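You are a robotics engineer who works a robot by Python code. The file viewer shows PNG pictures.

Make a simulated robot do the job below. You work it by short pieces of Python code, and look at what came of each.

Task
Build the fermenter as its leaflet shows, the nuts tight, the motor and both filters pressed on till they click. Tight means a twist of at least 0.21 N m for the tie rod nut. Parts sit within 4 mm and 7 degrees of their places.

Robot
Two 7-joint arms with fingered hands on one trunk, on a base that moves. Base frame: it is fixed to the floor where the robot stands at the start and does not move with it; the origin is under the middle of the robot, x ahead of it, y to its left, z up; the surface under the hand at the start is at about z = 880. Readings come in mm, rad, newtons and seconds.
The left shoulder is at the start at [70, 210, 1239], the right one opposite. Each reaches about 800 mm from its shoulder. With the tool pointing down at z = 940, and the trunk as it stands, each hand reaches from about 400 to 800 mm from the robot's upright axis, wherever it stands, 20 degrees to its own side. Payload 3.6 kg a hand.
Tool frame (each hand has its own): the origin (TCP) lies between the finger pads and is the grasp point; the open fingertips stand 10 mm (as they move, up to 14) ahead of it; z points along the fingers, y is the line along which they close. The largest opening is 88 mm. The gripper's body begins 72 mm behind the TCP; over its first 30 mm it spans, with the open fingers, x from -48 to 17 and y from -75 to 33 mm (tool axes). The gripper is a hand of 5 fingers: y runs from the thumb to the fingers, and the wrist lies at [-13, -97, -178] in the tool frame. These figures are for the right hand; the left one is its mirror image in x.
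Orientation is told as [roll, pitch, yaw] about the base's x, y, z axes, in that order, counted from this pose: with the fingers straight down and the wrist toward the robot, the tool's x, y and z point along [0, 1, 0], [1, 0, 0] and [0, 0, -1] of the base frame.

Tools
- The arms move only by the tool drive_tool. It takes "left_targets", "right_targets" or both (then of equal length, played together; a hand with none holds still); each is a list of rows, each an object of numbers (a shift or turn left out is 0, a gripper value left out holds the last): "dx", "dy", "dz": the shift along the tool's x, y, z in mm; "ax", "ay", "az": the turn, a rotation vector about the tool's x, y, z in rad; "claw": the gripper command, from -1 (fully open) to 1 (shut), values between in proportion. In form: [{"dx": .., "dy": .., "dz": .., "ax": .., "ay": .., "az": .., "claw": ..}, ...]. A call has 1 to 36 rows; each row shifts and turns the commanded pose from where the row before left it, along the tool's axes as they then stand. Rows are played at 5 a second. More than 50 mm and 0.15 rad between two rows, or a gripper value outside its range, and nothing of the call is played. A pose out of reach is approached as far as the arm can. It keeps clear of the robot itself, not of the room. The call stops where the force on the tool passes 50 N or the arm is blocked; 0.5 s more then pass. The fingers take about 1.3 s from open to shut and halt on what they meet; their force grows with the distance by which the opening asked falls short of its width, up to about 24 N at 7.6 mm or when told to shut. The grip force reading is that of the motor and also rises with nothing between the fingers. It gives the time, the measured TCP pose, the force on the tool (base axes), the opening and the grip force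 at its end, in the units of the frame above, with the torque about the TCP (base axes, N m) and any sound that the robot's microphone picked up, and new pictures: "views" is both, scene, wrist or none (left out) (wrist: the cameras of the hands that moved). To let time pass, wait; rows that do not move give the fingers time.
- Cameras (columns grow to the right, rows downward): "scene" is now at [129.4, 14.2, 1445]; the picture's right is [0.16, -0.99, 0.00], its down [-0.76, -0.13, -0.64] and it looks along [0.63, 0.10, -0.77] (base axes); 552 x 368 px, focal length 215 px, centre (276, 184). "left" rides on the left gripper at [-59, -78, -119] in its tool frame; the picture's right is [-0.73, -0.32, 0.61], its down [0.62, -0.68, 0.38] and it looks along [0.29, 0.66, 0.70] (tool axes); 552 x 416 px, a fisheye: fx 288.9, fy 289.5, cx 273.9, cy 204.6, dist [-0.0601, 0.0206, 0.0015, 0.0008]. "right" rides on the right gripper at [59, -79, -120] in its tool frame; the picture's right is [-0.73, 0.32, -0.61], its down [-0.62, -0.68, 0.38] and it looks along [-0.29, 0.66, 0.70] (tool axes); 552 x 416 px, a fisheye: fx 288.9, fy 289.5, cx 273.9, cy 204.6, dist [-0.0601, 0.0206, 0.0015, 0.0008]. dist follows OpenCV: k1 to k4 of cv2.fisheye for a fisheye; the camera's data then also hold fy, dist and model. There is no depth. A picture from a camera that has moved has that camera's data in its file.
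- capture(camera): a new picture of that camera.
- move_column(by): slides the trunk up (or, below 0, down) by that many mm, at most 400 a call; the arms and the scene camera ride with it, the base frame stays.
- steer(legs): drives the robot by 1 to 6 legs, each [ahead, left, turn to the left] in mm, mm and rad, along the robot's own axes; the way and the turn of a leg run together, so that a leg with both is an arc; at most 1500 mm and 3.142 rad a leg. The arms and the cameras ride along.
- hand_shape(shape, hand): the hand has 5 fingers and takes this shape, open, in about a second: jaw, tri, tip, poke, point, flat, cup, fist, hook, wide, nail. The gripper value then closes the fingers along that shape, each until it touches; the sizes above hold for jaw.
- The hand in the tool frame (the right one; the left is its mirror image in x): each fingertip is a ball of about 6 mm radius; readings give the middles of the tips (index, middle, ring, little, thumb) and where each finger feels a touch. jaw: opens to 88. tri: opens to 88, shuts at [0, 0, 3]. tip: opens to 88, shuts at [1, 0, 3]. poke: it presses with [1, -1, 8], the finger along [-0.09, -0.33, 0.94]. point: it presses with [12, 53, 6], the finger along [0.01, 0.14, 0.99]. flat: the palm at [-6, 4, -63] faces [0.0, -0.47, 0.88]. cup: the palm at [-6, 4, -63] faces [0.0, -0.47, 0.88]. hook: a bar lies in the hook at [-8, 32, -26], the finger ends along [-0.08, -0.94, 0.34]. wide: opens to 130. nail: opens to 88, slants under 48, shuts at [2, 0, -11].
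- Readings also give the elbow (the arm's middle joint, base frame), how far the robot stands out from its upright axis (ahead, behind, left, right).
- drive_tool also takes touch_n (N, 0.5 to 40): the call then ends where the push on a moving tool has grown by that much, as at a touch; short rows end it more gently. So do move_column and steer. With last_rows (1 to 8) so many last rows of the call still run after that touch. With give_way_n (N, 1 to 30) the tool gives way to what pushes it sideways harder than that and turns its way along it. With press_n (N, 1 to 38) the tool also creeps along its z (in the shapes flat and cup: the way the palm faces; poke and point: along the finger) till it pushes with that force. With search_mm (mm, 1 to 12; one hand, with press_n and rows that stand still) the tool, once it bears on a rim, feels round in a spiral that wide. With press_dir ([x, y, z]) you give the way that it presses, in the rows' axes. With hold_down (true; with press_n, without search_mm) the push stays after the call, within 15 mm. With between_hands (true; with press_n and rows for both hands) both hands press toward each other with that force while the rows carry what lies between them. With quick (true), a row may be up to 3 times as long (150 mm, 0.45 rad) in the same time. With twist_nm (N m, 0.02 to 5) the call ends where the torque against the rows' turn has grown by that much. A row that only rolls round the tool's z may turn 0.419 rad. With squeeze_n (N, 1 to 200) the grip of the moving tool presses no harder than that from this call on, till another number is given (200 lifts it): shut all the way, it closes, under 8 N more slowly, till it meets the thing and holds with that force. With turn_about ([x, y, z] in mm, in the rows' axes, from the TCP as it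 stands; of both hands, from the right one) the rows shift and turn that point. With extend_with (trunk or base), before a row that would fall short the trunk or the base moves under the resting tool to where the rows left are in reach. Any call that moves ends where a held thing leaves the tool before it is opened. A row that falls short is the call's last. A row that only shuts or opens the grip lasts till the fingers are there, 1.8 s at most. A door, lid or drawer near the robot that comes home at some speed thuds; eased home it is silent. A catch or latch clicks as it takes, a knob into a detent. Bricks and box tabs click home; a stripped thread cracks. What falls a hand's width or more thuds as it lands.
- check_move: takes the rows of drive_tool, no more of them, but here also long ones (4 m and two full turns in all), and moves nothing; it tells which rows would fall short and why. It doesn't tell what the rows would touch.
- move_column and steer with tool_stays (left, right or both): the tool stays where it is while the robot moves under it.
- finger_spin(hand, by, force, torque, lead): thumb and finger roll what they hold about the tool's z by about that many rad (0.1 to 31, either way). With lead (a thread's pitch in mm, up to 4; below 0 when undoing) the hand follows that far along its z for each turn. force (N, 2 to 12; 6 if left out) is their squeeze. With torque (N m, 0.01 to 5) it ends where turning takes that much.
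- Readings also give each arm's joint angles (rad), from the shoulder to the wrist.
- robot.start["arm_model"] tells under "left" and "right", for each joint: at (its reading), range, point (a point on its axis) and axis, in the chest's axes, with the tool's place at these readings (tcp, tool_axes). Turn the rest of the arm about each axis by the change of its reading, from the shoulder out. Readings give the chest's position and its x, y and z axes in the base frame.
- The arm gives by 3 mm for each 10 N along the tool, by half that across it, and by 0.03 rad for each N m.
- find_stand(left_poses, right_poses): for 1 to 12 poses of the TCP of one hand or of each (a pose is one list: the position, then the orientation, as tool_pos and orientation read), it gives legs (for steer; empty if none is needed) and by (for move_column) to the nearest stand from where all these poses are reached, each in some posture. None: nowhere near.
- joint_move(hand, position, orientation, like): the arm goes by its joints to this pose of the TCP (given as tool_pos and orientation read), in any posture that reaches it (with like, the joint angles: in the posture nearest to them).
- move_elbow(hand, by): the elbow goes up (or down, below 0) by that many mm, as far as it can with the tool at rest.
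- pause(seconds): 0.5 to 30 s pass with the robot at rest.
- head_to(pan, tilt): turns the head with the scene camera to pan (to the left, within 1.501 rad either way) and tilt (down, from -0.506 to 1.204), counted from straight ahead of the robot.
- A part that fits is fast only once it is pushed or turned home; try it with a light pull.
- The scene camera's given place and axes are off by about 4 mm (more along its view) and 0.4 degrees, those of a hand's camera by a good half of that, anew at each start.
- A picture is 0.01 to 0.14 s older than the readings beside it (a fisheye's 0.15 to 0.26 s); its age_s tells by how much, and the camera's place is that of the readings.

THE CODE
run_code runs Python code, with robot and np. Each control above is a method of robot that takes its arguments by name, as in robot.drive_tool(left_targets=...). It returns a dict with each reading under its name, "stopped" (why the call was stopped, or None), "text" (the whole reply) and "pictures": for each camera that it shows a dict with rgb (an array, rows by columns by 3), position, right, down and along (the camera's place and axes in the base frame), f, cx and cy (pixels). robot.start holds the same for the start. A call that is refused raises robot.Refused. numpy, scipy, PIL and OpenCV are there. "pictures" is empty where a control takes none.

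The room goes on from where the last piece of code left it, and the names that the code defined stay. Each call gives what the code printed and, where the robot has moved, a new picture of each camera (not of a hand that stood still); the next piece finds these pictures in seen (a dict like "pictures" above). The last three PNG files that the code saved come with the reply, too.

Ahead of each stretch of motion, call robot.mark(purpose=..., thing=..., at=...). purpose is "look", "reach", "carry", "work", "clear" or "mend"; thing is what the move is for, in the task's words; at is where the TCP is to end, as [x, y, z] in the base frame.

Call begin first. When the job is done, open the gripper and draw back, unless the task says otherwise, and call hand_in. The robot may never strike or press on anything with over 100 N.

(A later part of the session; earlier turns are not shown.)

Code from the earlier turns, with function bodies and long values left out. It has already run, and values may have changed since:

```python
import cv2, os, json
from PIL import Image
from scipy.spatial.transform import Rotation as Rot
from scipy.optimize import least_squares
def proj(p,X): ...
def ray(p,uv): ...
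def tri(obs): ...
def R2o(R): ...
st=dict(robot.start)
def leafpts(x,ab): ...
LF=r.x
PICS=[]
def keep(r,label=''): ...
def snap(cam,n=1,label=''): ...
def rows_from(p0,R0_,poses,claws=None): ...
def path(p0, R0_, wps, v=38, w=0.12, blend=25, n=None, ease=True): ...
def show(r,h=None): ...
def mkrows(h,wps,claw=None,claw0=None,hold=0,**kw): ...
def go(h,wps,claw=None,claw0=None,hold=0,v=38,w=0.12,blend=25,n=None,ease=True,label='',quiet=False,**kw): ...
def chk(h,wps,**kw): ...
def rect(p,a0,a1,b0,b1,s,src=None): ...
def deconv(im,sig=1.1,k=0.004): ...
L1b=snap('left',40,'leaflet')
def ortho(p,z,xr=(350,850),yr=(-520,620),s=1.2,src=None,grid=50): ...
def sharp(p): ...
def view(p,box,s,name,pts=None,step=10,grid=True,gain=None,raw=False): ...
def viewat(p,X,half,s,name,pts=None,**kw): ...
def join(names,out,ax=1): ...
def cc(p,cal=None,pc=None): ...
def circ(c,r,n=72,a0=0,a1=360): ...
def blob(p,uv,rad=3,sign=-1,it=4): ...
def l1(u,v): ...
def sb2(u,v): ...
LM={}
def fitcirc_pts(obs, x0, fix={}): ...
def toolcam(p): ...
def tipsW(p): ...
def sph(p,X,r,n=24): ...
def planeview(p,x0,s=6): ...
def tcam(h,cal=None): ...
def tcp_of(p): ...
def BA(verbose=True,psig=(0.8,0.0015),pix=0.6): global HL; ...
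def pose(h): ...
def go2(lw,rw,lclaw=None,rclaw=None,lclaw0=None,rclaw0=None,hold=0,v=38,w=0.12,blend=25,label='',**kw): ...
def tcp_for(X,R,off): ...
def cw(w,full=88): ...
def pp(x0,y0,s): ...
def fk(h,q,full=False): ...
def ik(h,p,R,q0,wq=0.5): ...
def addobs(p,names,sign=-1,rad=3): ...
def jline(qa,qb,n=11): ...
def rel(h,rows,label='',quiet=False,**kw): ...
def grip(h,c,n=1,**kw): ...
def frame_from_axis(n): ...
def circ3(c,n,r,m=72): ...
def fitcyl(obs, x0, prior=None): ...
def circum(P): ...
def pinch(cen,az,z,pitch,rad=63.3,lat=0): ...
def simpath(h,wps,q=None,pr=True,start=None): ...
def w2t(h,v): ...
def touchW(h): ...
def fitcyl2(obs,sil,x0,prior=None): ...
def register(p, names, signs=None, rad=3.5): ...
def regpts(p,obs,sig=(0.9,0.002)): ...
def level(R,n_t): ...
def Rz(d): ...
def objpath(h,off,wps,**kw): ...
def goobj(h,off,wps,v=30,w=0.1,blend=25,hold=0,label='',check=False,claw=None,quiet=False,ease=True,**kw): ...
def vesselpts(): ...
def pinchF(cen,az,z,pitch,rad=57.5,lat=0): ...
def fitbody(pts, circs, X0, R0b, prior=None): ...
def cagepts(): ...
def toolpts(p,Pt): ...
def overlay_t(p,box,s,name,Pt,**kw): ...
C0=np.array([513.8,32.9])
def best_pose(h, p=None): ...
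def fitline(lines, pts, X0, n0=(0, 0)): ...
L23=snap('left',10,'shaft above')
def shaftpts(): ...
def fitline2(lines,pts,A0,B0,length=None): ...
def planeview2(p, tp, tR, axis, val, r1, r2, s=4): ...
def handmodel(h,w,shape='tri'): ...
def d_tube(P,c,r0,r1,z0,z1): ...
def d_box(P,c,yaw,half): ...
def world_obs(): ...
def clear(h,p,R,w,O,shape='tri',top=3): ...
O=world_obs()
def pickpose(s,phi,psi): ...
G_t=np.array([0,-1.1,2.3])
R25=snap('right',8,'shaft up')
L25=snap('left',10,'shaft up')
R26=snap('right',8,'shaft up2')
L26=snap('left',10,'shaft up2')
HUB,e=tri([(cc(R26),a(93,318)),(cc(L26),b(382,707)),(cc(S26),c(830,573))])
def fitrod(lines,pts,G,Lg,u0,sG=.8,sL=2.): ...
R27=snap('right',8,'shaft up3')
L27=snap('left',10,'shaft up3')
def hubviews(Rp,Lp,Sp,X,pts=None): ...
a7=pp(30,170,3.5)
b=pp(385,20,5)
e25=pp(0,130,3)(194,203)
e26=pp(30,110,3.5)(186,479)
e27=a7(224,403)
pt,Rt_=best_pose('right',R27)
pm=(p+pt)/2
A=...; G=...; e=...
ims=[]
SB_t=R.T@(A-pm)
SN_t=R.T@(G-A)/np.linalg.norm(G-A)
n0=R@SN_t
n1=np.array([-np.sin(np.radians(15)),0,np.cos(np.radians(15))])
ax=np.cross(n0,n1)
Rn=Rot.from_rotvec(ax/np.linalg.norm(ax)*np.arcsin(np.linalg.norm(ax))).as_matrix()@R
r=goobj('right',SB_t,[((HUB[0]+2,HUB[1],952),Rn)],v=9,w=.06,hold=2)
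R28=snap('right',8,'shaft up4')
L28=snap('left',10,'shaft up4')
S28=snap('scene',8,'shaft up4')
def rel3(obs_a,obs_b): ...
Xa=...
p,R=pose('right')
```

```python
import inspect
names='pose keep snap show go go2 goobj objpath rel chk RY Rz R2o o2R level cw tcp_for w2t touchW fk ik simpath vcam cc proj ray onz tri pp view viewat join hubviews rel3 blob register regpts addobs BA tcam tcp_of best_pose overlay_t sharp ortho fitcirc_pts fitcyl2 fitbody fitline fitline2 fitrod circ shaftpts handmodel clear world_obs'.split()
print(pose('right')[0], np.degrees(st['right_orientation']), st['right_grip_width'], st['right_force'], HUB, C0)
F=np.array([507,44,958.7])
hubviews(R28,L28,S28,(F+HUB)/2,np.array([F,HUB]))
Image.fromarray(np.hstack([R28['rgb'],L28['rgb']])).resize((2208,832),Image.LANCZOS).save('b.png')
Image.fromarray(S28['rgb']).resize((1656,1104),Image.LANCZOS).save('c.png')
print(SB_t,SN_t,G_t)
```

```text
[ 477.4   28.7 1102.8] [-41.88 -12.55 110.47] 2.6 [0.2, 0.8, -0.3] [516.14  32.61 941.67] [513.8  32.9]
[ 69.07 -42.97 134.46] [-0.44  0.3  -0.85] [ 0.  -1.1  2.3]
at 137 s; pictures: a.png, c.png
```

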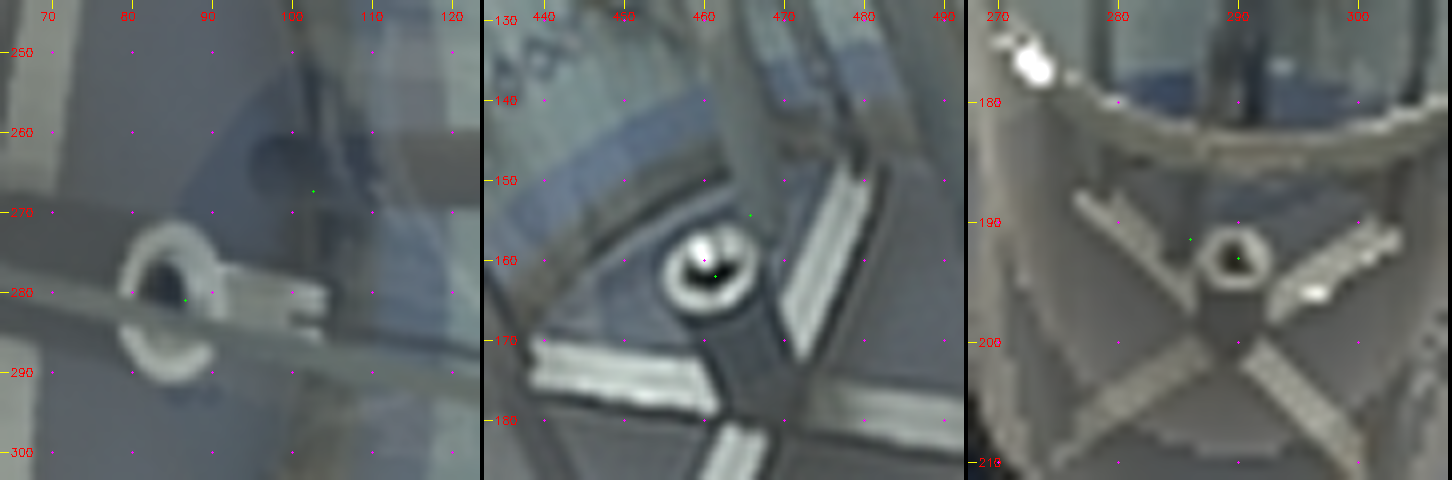

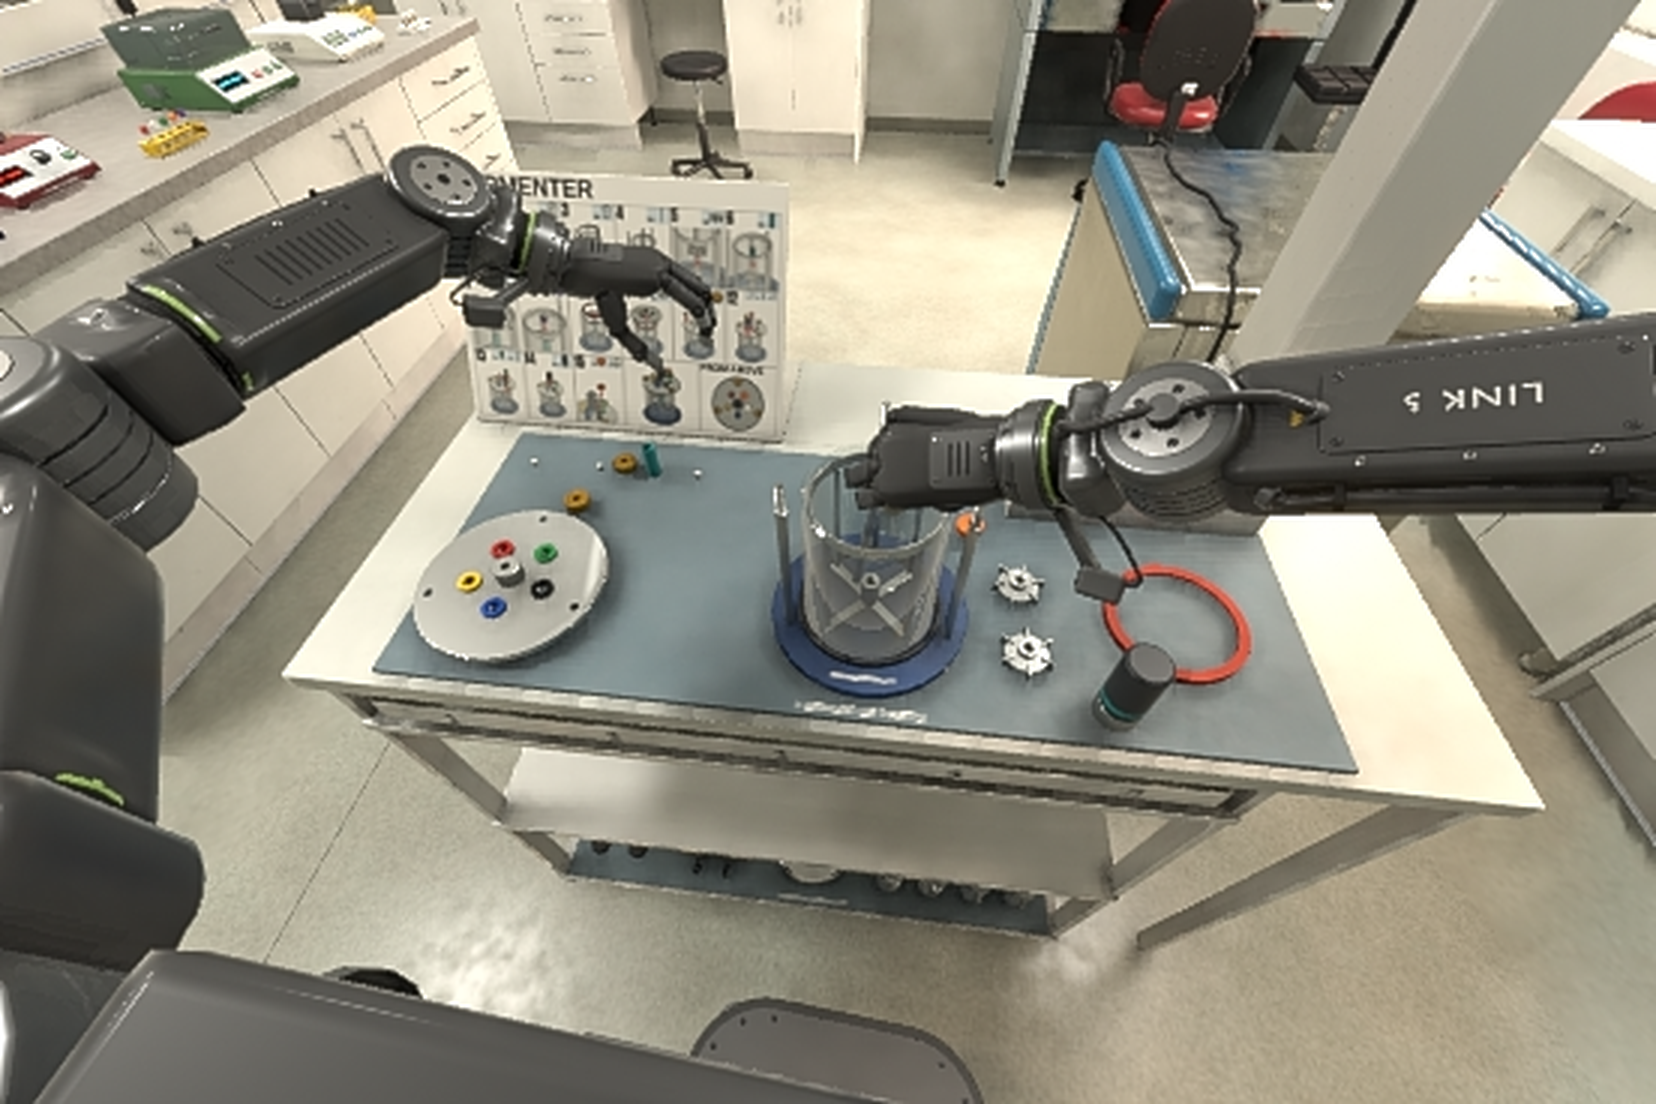

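View b.png

```text
The path b.png is not an absolute path, it should start with `/`. Maybe you meant /b.png?
```

```python
print(os.getcwd(), os.listdir('.')[:80])
Image.fromarray(R28['rgb']).resize((1380,1040),Image.LANCZOS).save('b.png')
Image.fromarray(L28['rgb']).resize((1380,1040),Image.LANCZOS).save('c.png')
```

```text
/workdir/runs/start0 ['now.json', '.link', '.new', 'a.png', '.mark', 'c.png', '.shown', 'printed.txt', 'pics', 'b.png']
at 137 s; pictures: b.png, c.png
```

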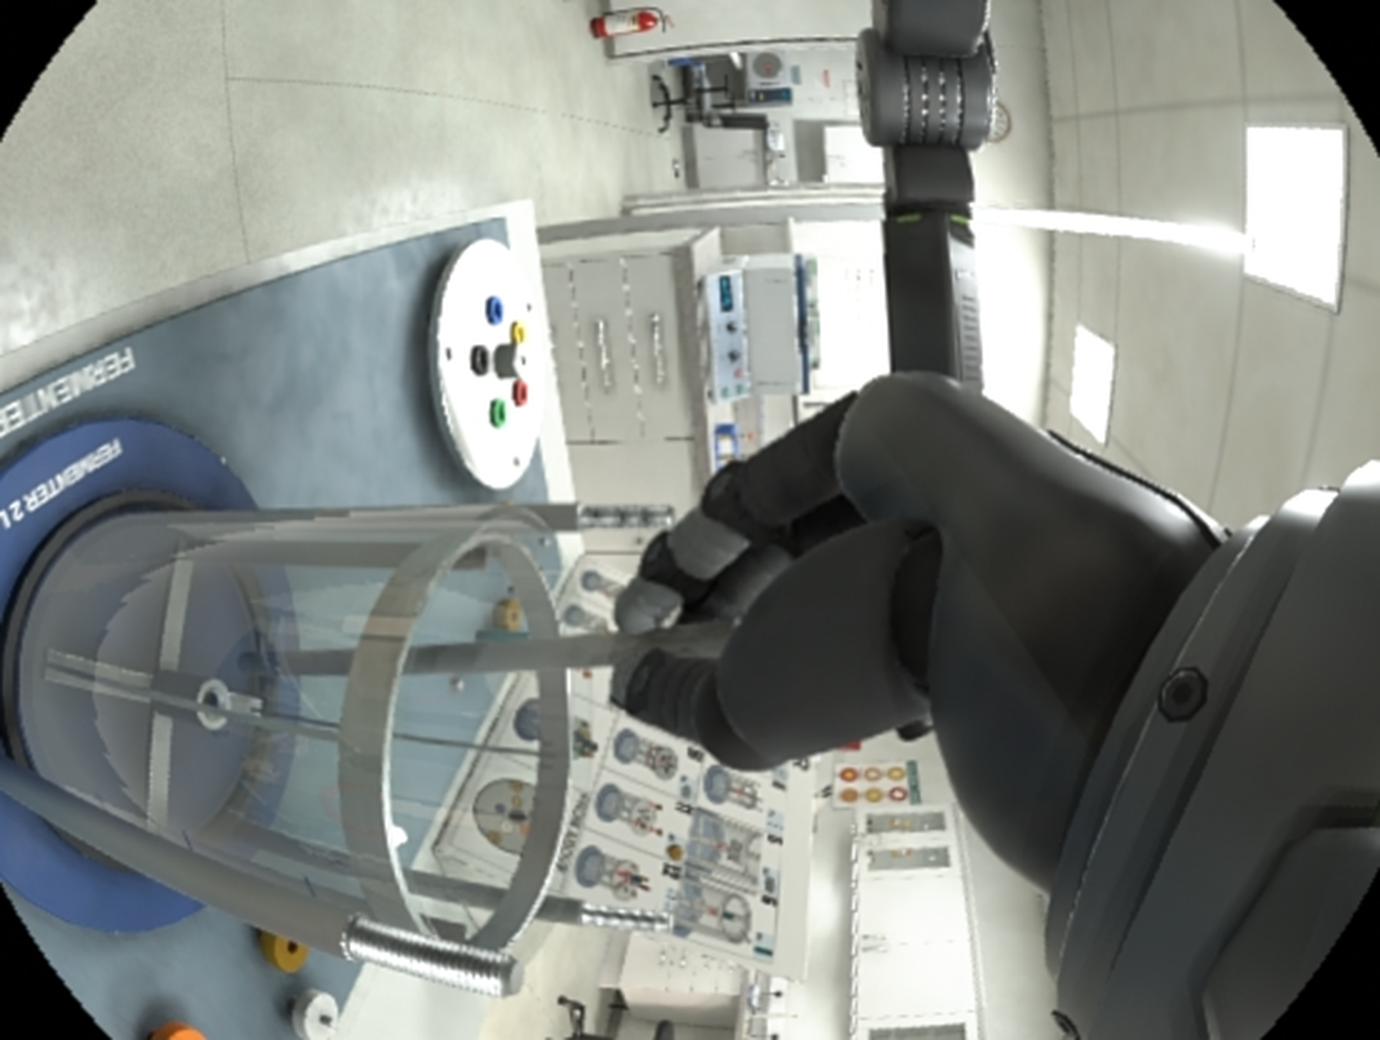

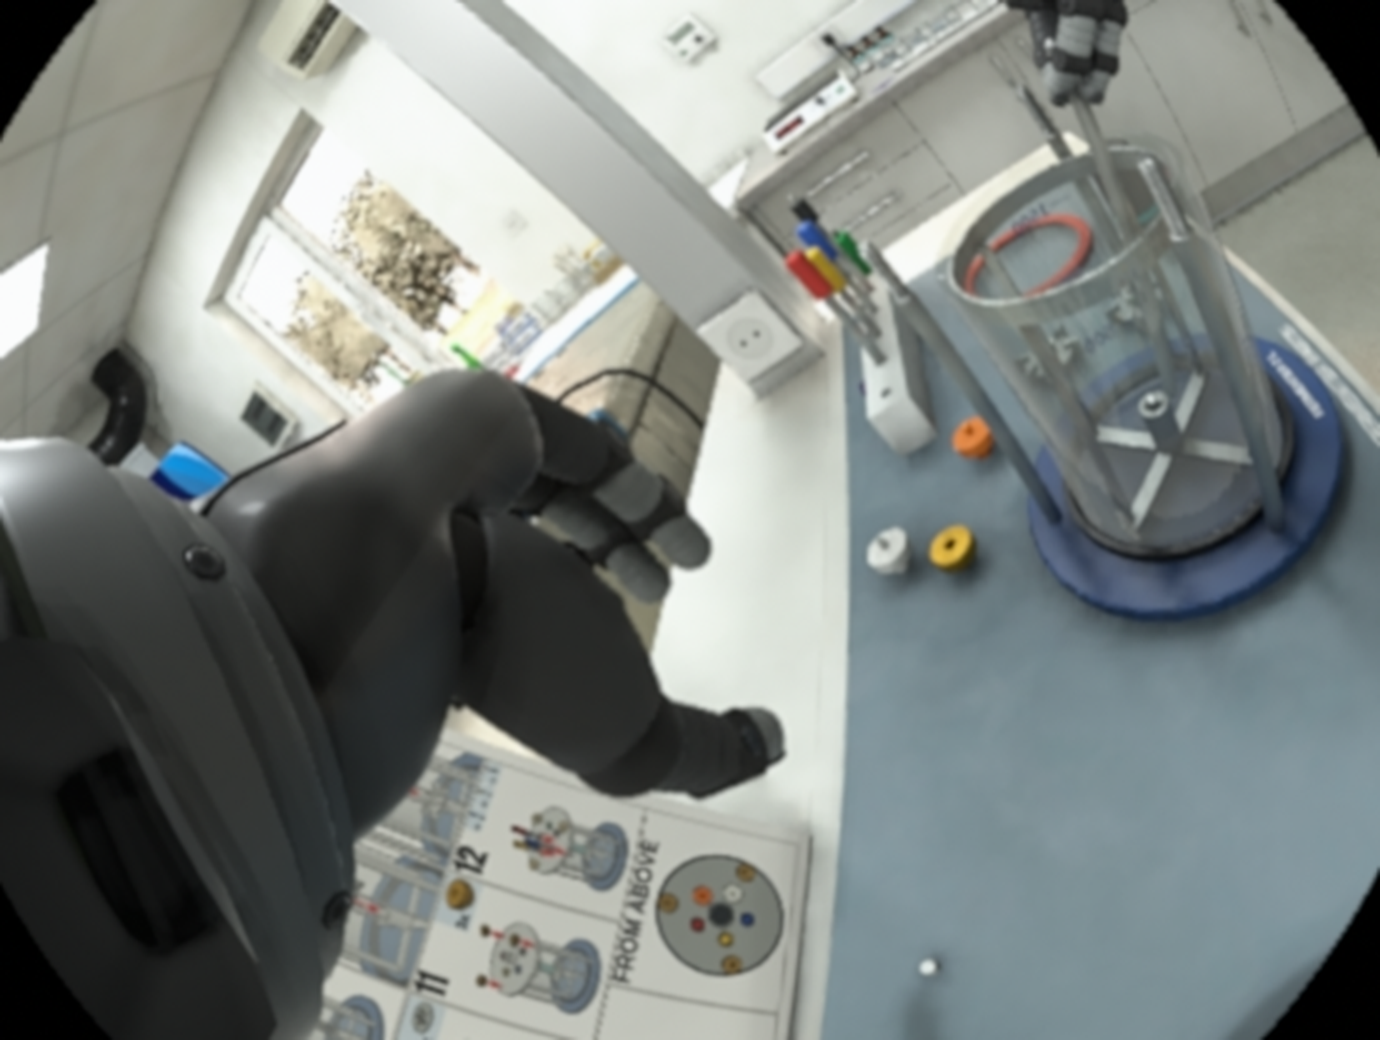

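```python
p,R=pose('right')
tgt=p+np.array([8.,-12,0])
print(clear('right',tgt,R,8,O))
robot.mark(purpose='carry',thing='shaft',at=tgt.tolist())
r=go('right',[(tgt,R)],v=6,hold=1)
R29=snap('right',3); L29=snap('left',3); S29=snap('scene',3)
hubviews(R29,L29,S29,HUB+[0,0,8],np.array([HUB]))
```

```text
[(29.7, 'rod right top', [5, -24, -42]), (37.3, 'glass', [2, -18, -12]), (38.6, 'ring', [7, 10, 3])]
right pos [486.2, 18.1, 1104.1] ori [-42.1 -12.5 110.4] F [0.2, 0.0, -0.5] T [-0.02, 0.04, 0.04] w 2.6 gf 5.2
t 138.4 stopped: None ["right joints allow a turn about the tool's z of: [1.571, -3.491]"]
at 138 s; pictures: scene, right, a.png
```

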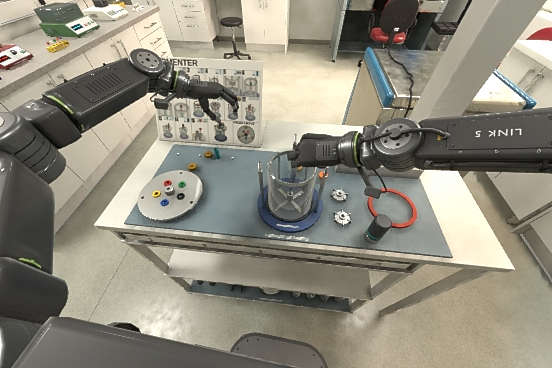

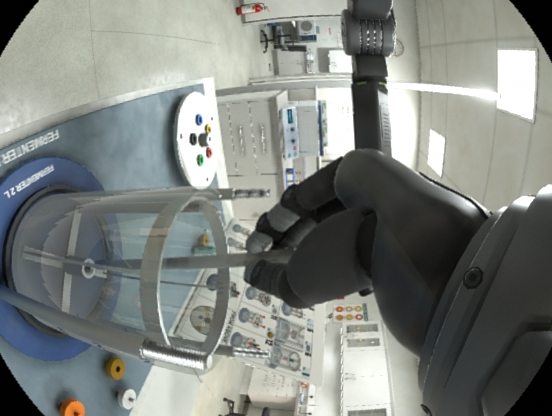

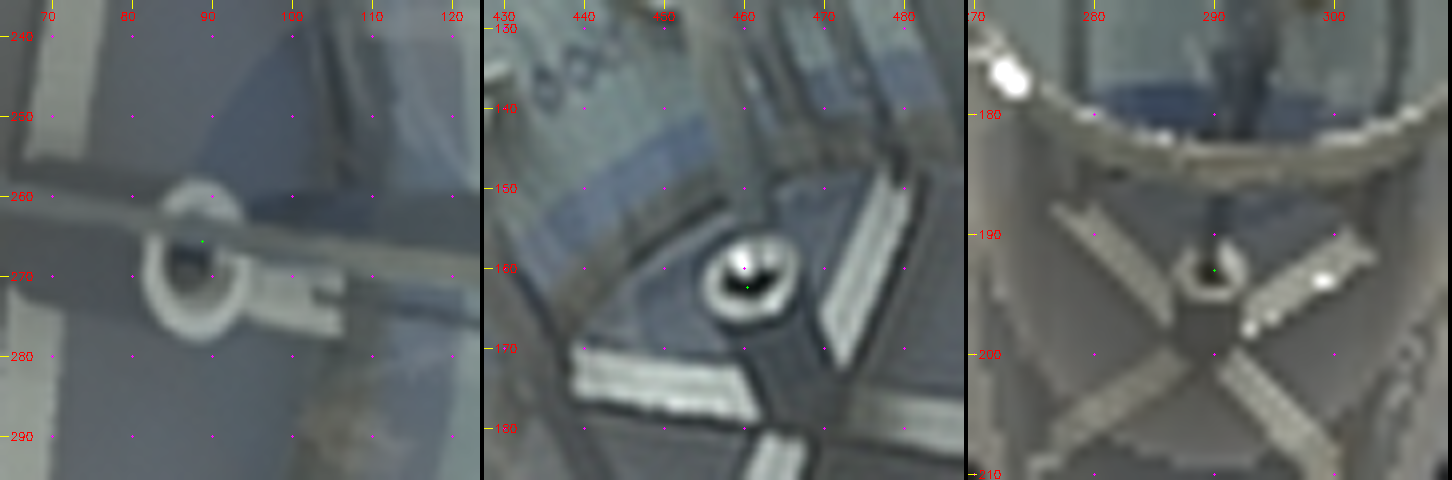

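```python
Xa,Xb=rel3([(R29,(98.5,264.3)),(L29,(460.3,153.2)),(S29,(290.2,190.3))],[(R29,(88.2,268)),(L29,(460.7,161)),(S29,(289.6,193))])
def relsolve(obs_a,obs_b,Xb,G=None,Lg=None):
    # offset of a from b with differences of pixels only
    def f(x):
        out=[]
        for (p,ua),(_,ub) in zip(obs_a,obs_b):
            c=cc(p); out+=list((proj(c,Xb+x)[0]-proj(c,Xb)[0])-(np.array(ua)-np.array(ub)))
        return np.array(out)
    r=least_squares(f,np.zeros(3)); J=r.jac; print('a-b',r.x.round(1),'res',r.fun.round(1),'sig',np.sqrt(np.diag(np.linalg.inv(J.T@J))).round(1)); return r.x
d=relsolve([(R29,(98.5,264.3)),(L29,(460.3,153.2)),(S29,(290.2,190.3))],[(R29,(88.2,268)),(L29,(460.7,161)),(S29,(289.6,193))],HUB)
print(np.linalg.norm(pose('right')[0]-(HUB+d)))
viewat(L29,HUB+[0,0,8],16,28,'a1.png',grid=True,gain=1.6); viewat(R29,HUB+[0,0,8],20,22,'a2.png',gain=1.6); join(['a1.png','a2.png'],'a.png')
```

```text
a [512.63  33.04 956.79] [[0.2, -0.4], [-1.3, -0.3], [-0.2, 0.5]] 
b [515.94  32.04 942.33] [[0.6, -2.0], [-0.4, 0.7], [0.6, -0.0]] 
b-a [  3.31  -1.   -14.46]
a-b [-3.8  2.3 14. ] res [-0.1  0.3 -0.1 -0.3 -1.3  0.7] sig [0.8 1.  1.1]
151.62339885966813
at 138 s; pictures: a.png
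```

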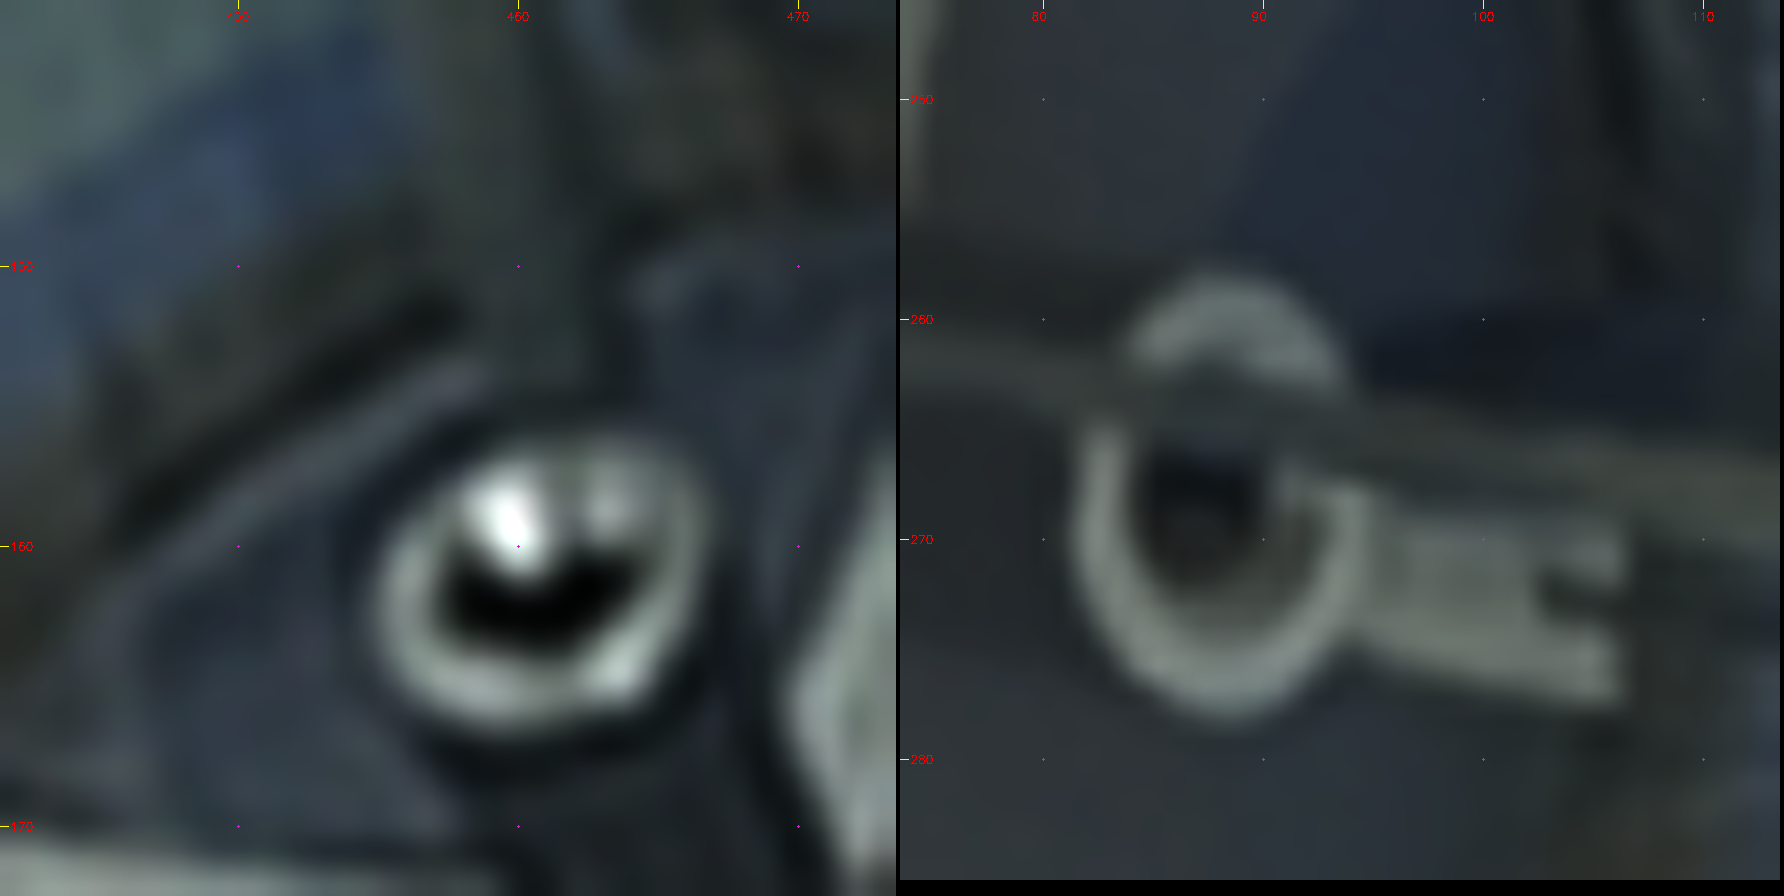

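```python
p,R=pose('right')
w1=p+np.array([3.3,-2.,-6]); w2=w1+np.array([0.3,0.2,-13])
robot.mark(purpose='carry',thing='shaft',at=w2.tolist())
r=go('right',[(w1,R),(w2,R)],v=4,blend=4,hold=1,touch_n=2.5)
R30=snap('right',3); L30=snap('left',3); S30=snap('scene',3)
hubviews(R30,L30,S30,HUB+[0,0,8],np.array([HUB]))
```

```text
right pos [488.5, 13.9, 1085.9] ori [-42.1 -12.5 110.5] F [-0.1, 0.5, -1.1] T [-0.01, -0.01, -0.03] w 3.4 gf 4.6
t 140.4 stopped: None ["right joints allow a turn about the tool's z of: [1.745, -3.316]"]
at 140 s; pictures: scene, right, a.png
```

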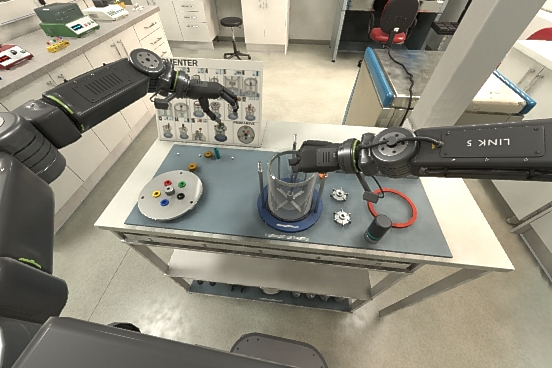

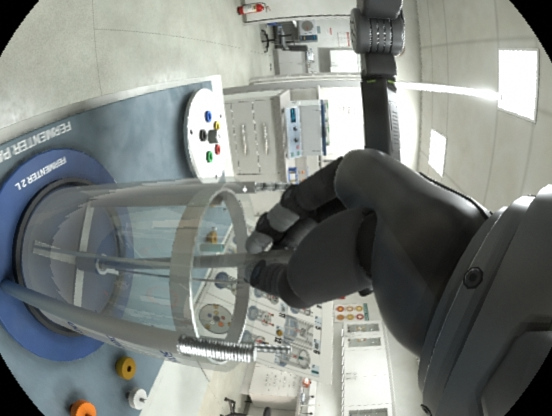

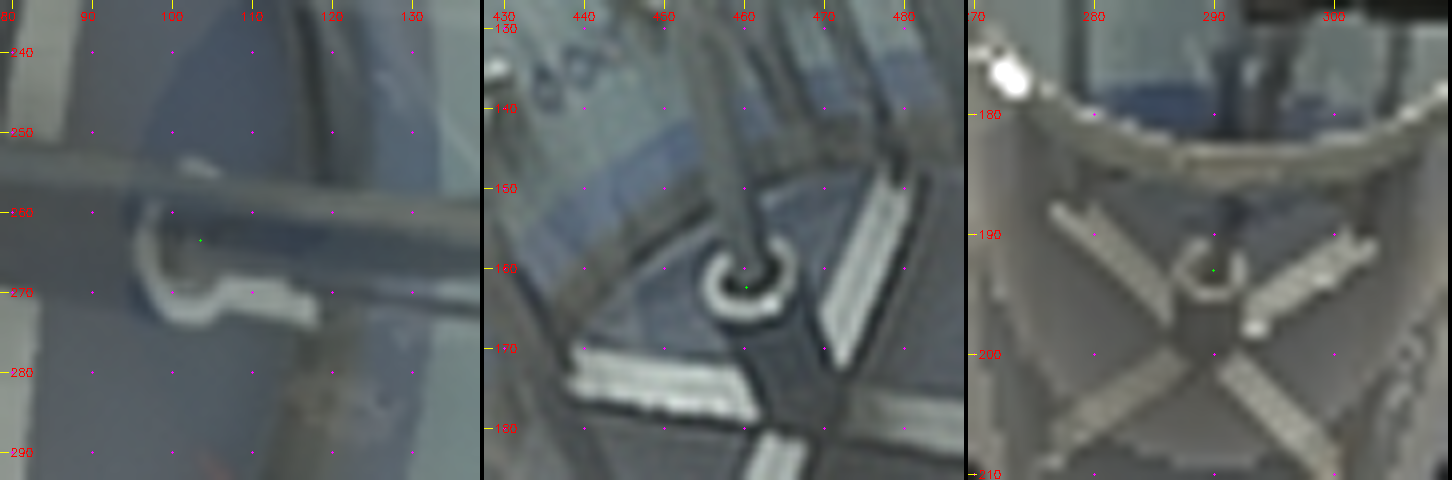

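```python
p,R=pose('right'); G=p+R@G_t; F=np.array([516.1,32.5,937.5]); u=(G-F); Lg=np.linalg.norm(u); u/=Lg
print('G',G,'Lg',Lg,'tilt',np.degrees(np.arccos(u[2])),'toolz',R[:,2])
ax=np.cross(u,[0,0,1.]); an=np.arcsin(np.linalg.norm(ax)); ax/=np.linalg.norm(ax)
for fr in (0,0.5,1.0):
    Rn=Rot.from_rotvec(ax*an*fr).as_matrix()@R
    print(fr,np.degrees(R2o(Rn)).round(1),Rn[:,2].round(2))
    for zg in (1085,1075,1068,1064):
        pn=np.array([516.1,32.5,zg])-Rn@G_t
        print('   ',zg,clear('right',pn,Rn,8,O), clear('right',pn,Rn,26,O)[:1])
viewat(L30,G,50,8,'a1.png',np.array([G])); viewat(R30,G,50,8,'a2.png',np.array([G])); join(['a1.png','a2.png'],'a.png')
```

```text
G [ 490.19   13.78 1084.  ] Lg 149.94215774209644 tilt 12.308533159003012 toolz [ 0.57  0.39 -0.72]
0 [-42.1 -12.5 110.5] [ 0.57  0.39 -0.72]
    1085 [(26.5, 'rod right top', [5, -24, -42]), (36.2, 'glass', [5, -24, -42]), (38.2, 'ring', [5, -24, -42])] [(21.8, 'rod right top', [5, -30, -43])]
    1075 [(22.8, 'rod right top', [5, -23, -51]), (27.0, 'glass', [5, -24, -42]), (28.6, 'ring', [5, -24, -42])] [(18.9, 'rod right top', [5, -28, -47])]
    1068 [(20.8, 'glass', [5, -24, -42]), (20.8, 'rod right top', [5, -22, -55]), (22.0, 'ring', [5, -24, -42])] [(17.6, 'rod right top', [5, -27, -51])]
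    1064 [(17.5, 'glass', [5, -24, -42]), (18.4, 'ring', [5, -24, -42]), (19.8, 'rod right top', [-5, -38, -93])] [(14.7, 'glass', [5, -30, -43])]
0.5 [-36.1 -10.9 109.2] [ 0.51  0.34 -0.79]
    1085 [(30.0, 'rod right top', [5, -24, -42]), (40.0, 'ring', [8, 21, -5]), (40.9, 'glass', [5, -24, -42])] [(25.6, 'rod right top', [5, -30, -43])]
    1075 [(26.3, 'rod right top', [5, -24, -46]), (31.8, 'glass', [5, -24, -42]), (33.3, 'ring', [5, -24, -42])] [(21.9, 'rod right top', [5, -30, -43])]
    1068 [(24.2, 'rod right top', [5, -23, -51]), (25.6, 'glass', [5, -24, -42]), (26.8, 'ring', [5, -24, -42])] [(20.5, 'rod right top', [5, -28, -47])]
    1064 [(22.3, 'glass', [5, -24, -42]), (23.1, 'rod right top', [5, -22, -55]), (23.2, 'ring', [5, -24, -42])] [(19.6, 'glass', [5, -30, -43])]
1.0 [-30.1  -9.  108.2] [ 0.43  0.29 -0.85]
    1085 [(33.9, 'rod right top', [5, -24, -42]), (40.3, 'ring', [8, 21, -5]), (41.5, 'glass', [8, 21, -5])] [(29.7, 'rod right top', [5, -30, -43])]
    1075 [(29.9, 'rod right top', [5, -24, -42]), (34.3, 'ring', [8, 21, -5]), (34.9, 'baffle139', [8, 21, -5])] [(25.4, 'rod right top', [5, -30, -43])]
    1068 [(27.9, 'rod right top', [5, -24, -46]), (29.8, 'baffle139', [8, 21, -5]), (30.4, 'glass', [5, -24, -42])] [(23.7, 'rod right top', [5, -30, -43])]
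    1064 [(26.9, 'rod right top', [5, -23, -51]), (27.0, 'glass', [5, -24, -42]), (27.2, 'baffle139', [8, 21, -5])] [(22.8, 'ring', [2, -27, -16])]
at 140 s; pictures: a.png
```

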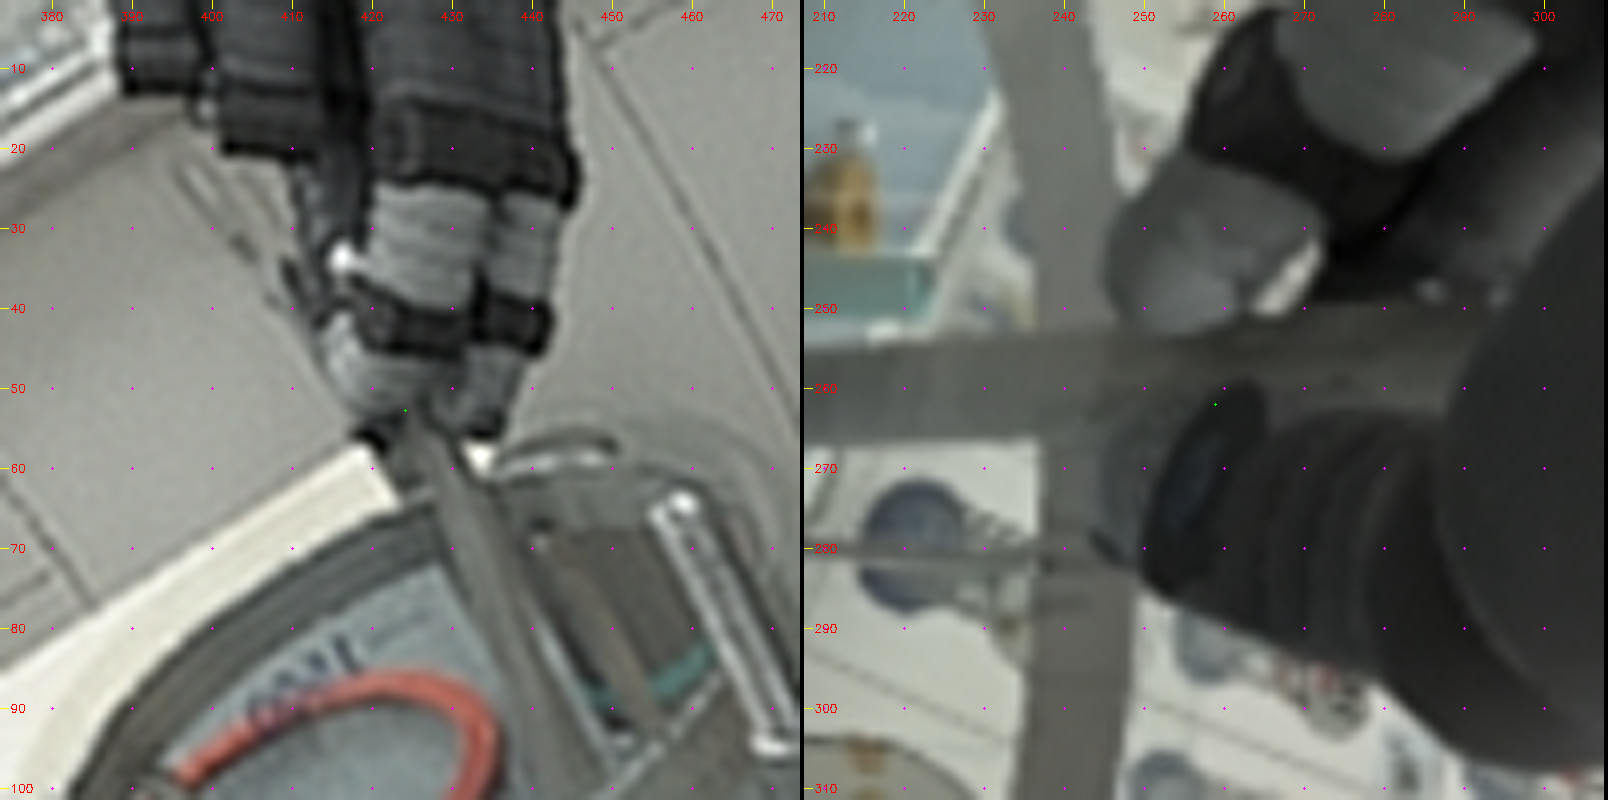

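```python
Rn=Rot.from_rotvec(ax*an).as_matrix()@R
Rm_=Rot.from_rotvec(ax*an*.5).as_matrix()@R; um=Rot.from_rotvec(ax*an*.5).apply(u)
pm_=F+[0,0,-1.5]+um*Lg-Rm_@G_t
p1=np.array([516.1,32.5,1084.])-Rn@G_t; p2=p1+[0,0,-22]
robot.mark(purpose='carry',thing='shaft',at=p2.tolist())
r=go('right',[(pm_,Rm_),(p1,Rn),(p2,Rn)],v=5,w=0.035,blend=3,hold=1,touch_n=3)
R31=snap('right',3); L31=snap('left',3); S31=snap('scene',3)
hubviews(R31,L31,S31,HUB+[0,0,8],np.array([HUB]))
```

```text
right pos [516.5, 32.4, 1067.2] ori [-30.3  -9.  108.4] F [0.0, 0.1, 1.1] T [-0.01, -0.01, 0.02] w 2.7 gf 4.8
t 143.6 stopped: stopped in row 14 (right hand): the force on the tool changed by as much as was asked; the commanded pose now lies on the row's line, as far along as the tool got ["right joints allow a turn about the tool's z of: [2.618, -3.84]", "stopped in row 14 (right hand): the force on the tool changed by as much as was asked; the commanded pose now lies on the row's line, as far along as the tool got"]
at 144 s; pictures: scene, right, a.png
```

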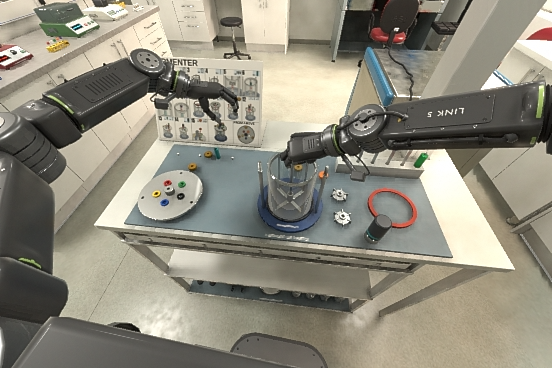

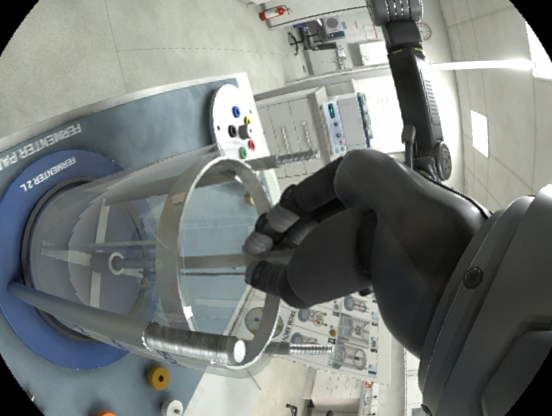

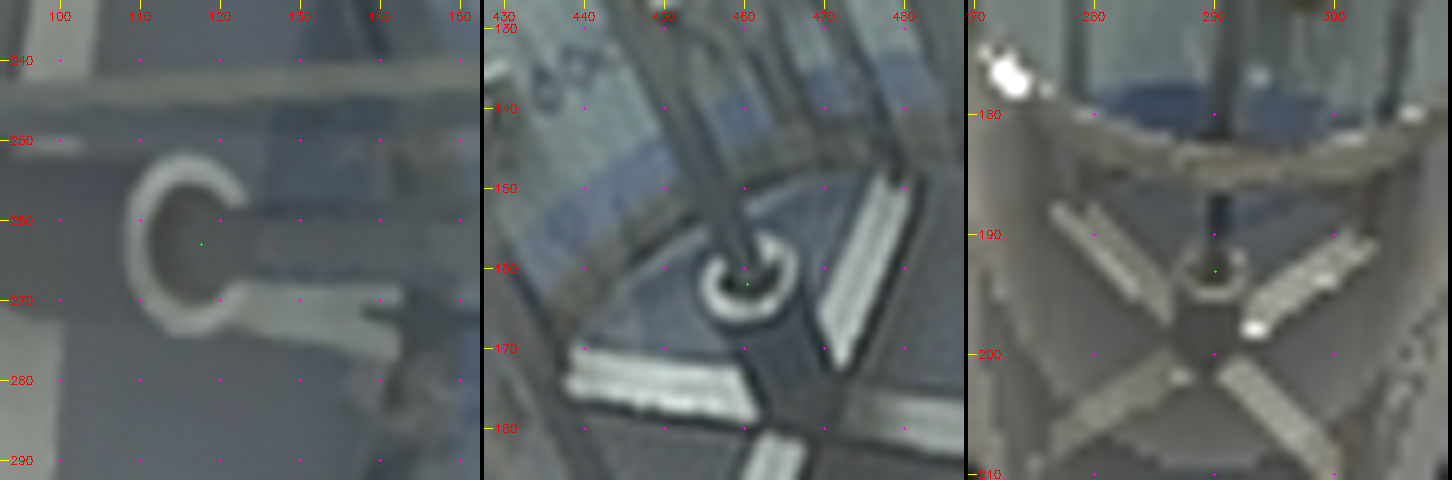

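```python
def bestviews(X,n=4,cams=('left','right','scene'),margin=20):
    out=[]
    for p in PICS:
        if p['cam'] not in cams: continue
        c=cc(p); d=np.array(X)-c['position']
        if d@c['along']<0: continue
        u,v=proj(c,X)[0]; H,W=p['rgb'].shape[:2]
        if margin<u<W-margin and margin<v<H-margin: out.append((round(np.linalg.norm(d)/c['f'],2),p['id'],p['cam'],int(u),int(v),'f32' in p))
    return sorted(out)[:n]
I1=np.array([568.7,-119.1,900]); I2=np.array([486.3,-126.8,900])
print(bestviews(I1,14)); print(bestviews(I2,14)); print({k:np.round(v,1).tolist() for k,v in LM.items()})
```

```text
[(np.float64(1.1), 54, 'right', 90, 374, True), (np.float64(1.21), 57, 'right', 89, 367, True), (np.float64(1.22), 50, 'left', 301, 170, True), (np.float64(1.22), 51, 'left', 303, 170, True), (np.float64(1.24), 60, 'right', 87, 369, True), (np.float64(1.43), 63, 'right', 252, 345, True), (np.float64(1.45), 10, 'right', 117, 269, True), (np.float64(1.45), 14, 'right', 117, 269, True), (np.float64(1.45), 18, 'right', 117, 269, True), (np.float64(1.45), 23, 'right', 117, 270, True), (np.float64(1.45), 26, 'right', 117, 269, True), (np.float64(1.45), 29, 'right', 117, 269, True), (np.float64(1.45), 32, 'right', 117, 269, True), (np.float64(1.45), 35, 'right', 117, 269, True)]
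[(np.float64(1.18), 50, 'left', 365, 146, True), (np.float64(1.19), 51, 'left', 366, 147, True), (np.float64(1.36), 63, 'right', 229, 395, True), (np.float64(1.41), 1, 'right', 209, 332, False), (np.float64(1.42), 5, 'right', 209, 332, True), (np.float64(1.42), 29, 'right', 64, 281, True), (np.float64(1.43), 10, 'right', 64, 280, True), (np.float64(1.43), 14, 'right', 64, 280, True), (np.float64(1.43), 18, 'right', 65, 281, True), (np.float64(1.43), 21, 'right', 65, 280, True), (np.float64(1.43), 23, 'right', 64, 281, True), (np.float64(1.43), 26, 'right', 65, 280, True), (np.float64(1.43), 32, 'right', 64, 281, True), (np.float64(1.43), 35, 'right', 64, 280, True)]
{'nut1': [665.5, 22.4, 905.1], 'nut2': [677.6, 359.8, 905.2], 'nut3': [606.0, 391.5, 905.2], 'teal': [676.7, 322.2, 933.0], 'cage hub': [462.1, 214.6, 920.0], 'plate hub': [481.2, 406.4, 929.0], 'imp2': [486.3, -126.8, 906.5], 'dot1': [667.0, 477.3, 897.5], 'dot2': [672.0, 392.7, 897.5], 'dot3': [679.3, 267.7, 897.5], 'rod far sh': [596.4, 36.9, 1062.3], 'rod left sh': [480.4, 108.6, 1062.2], 'rod left top': [480.1, 108.7, 1093.6], 'rod right top': [489.4, -47.7, 1093.7], 'rod far top': [596.1, 36.7, 1093.6], 'white': [709.1, 4.3, 913.8], 'orange': [638.1, -65.4, 914.0], 'hole far': [563.9, 411.0, 909.1], 'hole right': [457.4, 326.6, 909.1], 'matBL': [724.6, 526.6, 886.7], 'imp1': [568.7, -119.1, 906.5], 'shaft top': [691.5, -127.4, 1065.2], 'shaft hole': [692.4, -127.2, 934.0], 'red top': [695.3, -175.1, 1047.4], 'red hole': [695.0, -175.0, 934.0], 'blue top': [701.0, -271.2, 1037.9], 'black top': [702.5, -318.5, 1056.6], 'black hole': [703.7, -318.8, 933.9], 'green top': [705.5, -365.9, 991.3], 'motor top': [442.4, -207.8, 975.4], 'rackFLtop': [671.6, -107.8, 933.9], 'rackBLtop': [708.9, -106.6, 933.9], 'rod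 right sh': [489.4, -47.8, 1062.3], 'hole left': [448.4, 482.4, 909.1], 'yellow top': [697.5, -223.3, 1028.8], 'yellow hole': [697.1, -222.3, 933.9], 'blue hole': [700.4, -270.5, 933.9], 'hub': [516.1, 32.6, 941.7]}
at 144 s; pictures: none, as the robot has not moved
```

```python
ns=[]
for i,(k,X) in enumerate([(54,I1),(50,I1),(50,I2),(63,I1)]):
    viewat(PICS[k],X,28,8,f'a{i}.png'); ns.append(f'a{i}.png')
join(ns,'a.png')
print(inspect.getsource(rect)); print(type(LF), getattr(LF,'shape',None)); print(os.listdir('pics')[:10])
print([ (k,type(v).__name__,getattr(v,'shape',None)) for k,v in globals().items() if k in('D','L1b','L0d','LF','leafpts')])
```

```text
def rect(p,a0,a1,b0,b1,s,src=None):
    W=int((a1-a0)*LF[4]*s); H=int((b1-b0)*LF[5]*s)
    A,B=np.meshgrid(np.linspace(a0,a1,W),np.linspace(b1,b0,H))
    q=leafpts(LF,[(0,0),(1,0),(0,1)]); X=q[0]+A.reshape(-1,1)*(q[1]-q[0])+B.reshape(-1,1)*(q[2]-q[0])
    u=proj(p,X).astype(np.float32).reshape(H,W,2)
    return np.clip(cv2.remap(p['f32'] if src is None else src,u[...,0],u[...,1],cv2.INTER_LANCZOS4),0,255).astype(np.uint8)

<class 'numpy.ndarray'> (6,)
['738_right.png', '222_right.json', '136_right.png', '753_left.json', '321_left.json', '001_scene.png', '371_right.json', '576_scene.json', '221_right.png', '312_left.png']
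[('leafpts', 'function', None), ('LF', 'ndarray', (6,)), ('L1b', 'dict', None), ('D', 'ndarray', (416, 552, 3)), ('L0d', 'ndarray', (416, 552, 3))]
at 144 s; pictures: a.png
```

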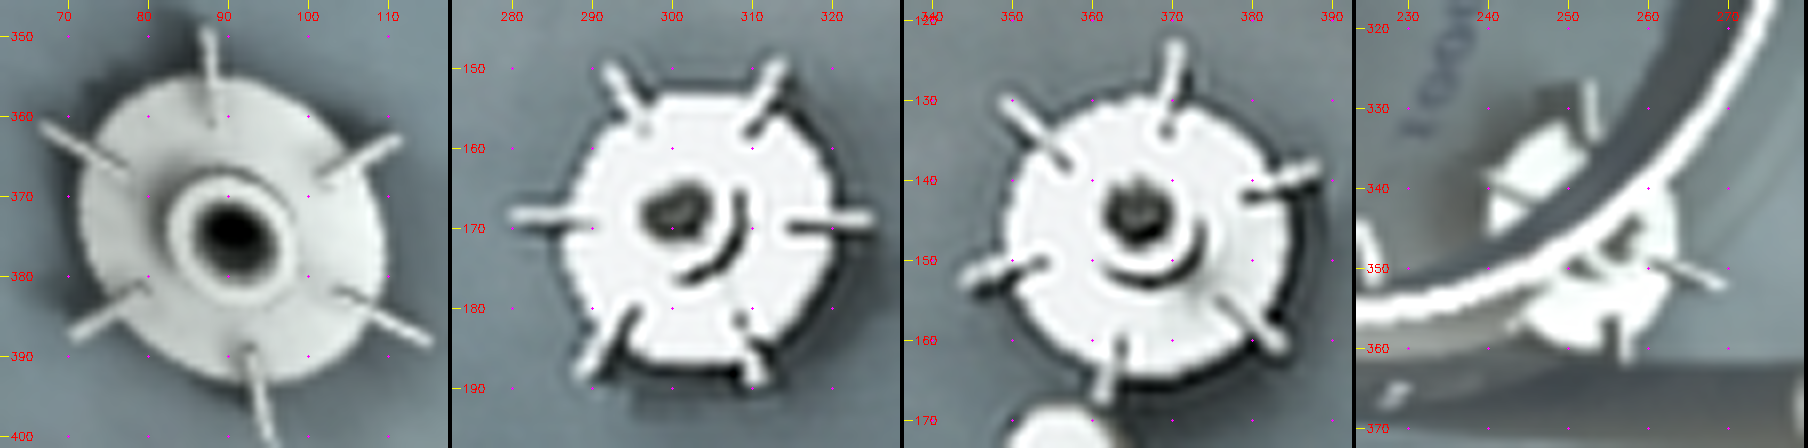

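```python
q=leafpts(LF,[(0.5,0.5)])[0]; print(q,LF)
print(bestviews(q,12))
D_=sharp(L1b)
Image.fromarray(rect(L1b,0,1,0.3,0.9,4.5,src=D_.astype(np.float32))).save('a.png')
Image.fromarray(rect(L1b,0,1,0.0,0.35,4.5,src=D_.astype(np.float32))).save('b.png')
```

```text
[ 844.27  403.23 1008.76] [758.06 611.12   0.05   0.53 423.45 302.77]
[(np.float64(1.39), 6, 'left', 375, 146, True), (np.float64(1.39), 7, 'left', 374, 146, True), (np.float64(1.44), 13, 'left', 114, 241, True), (np.float64(1.47), 16, 'left', 119, 237, True), (np.float64(1.5), 9, 'left', 152, 208, True), (np.float64(1.53), 43, 'left', 139, 40, True), (np.float64(1.55), 44, 'left', 143, 44, True), (np.float64(1.63), 40, 'left', 170, 61, True), (np.float64(1.68), 34, 'left', 190, 80, True), (np.float64(1.68), 37, 'left', 191, 79, True), (np.float64(1.71), 12, 'left', 188, 261, True), (np.float64(2.11), 66, 'right', 292, 82, True)]
at 144 s; pictures: a.png, b.png
```

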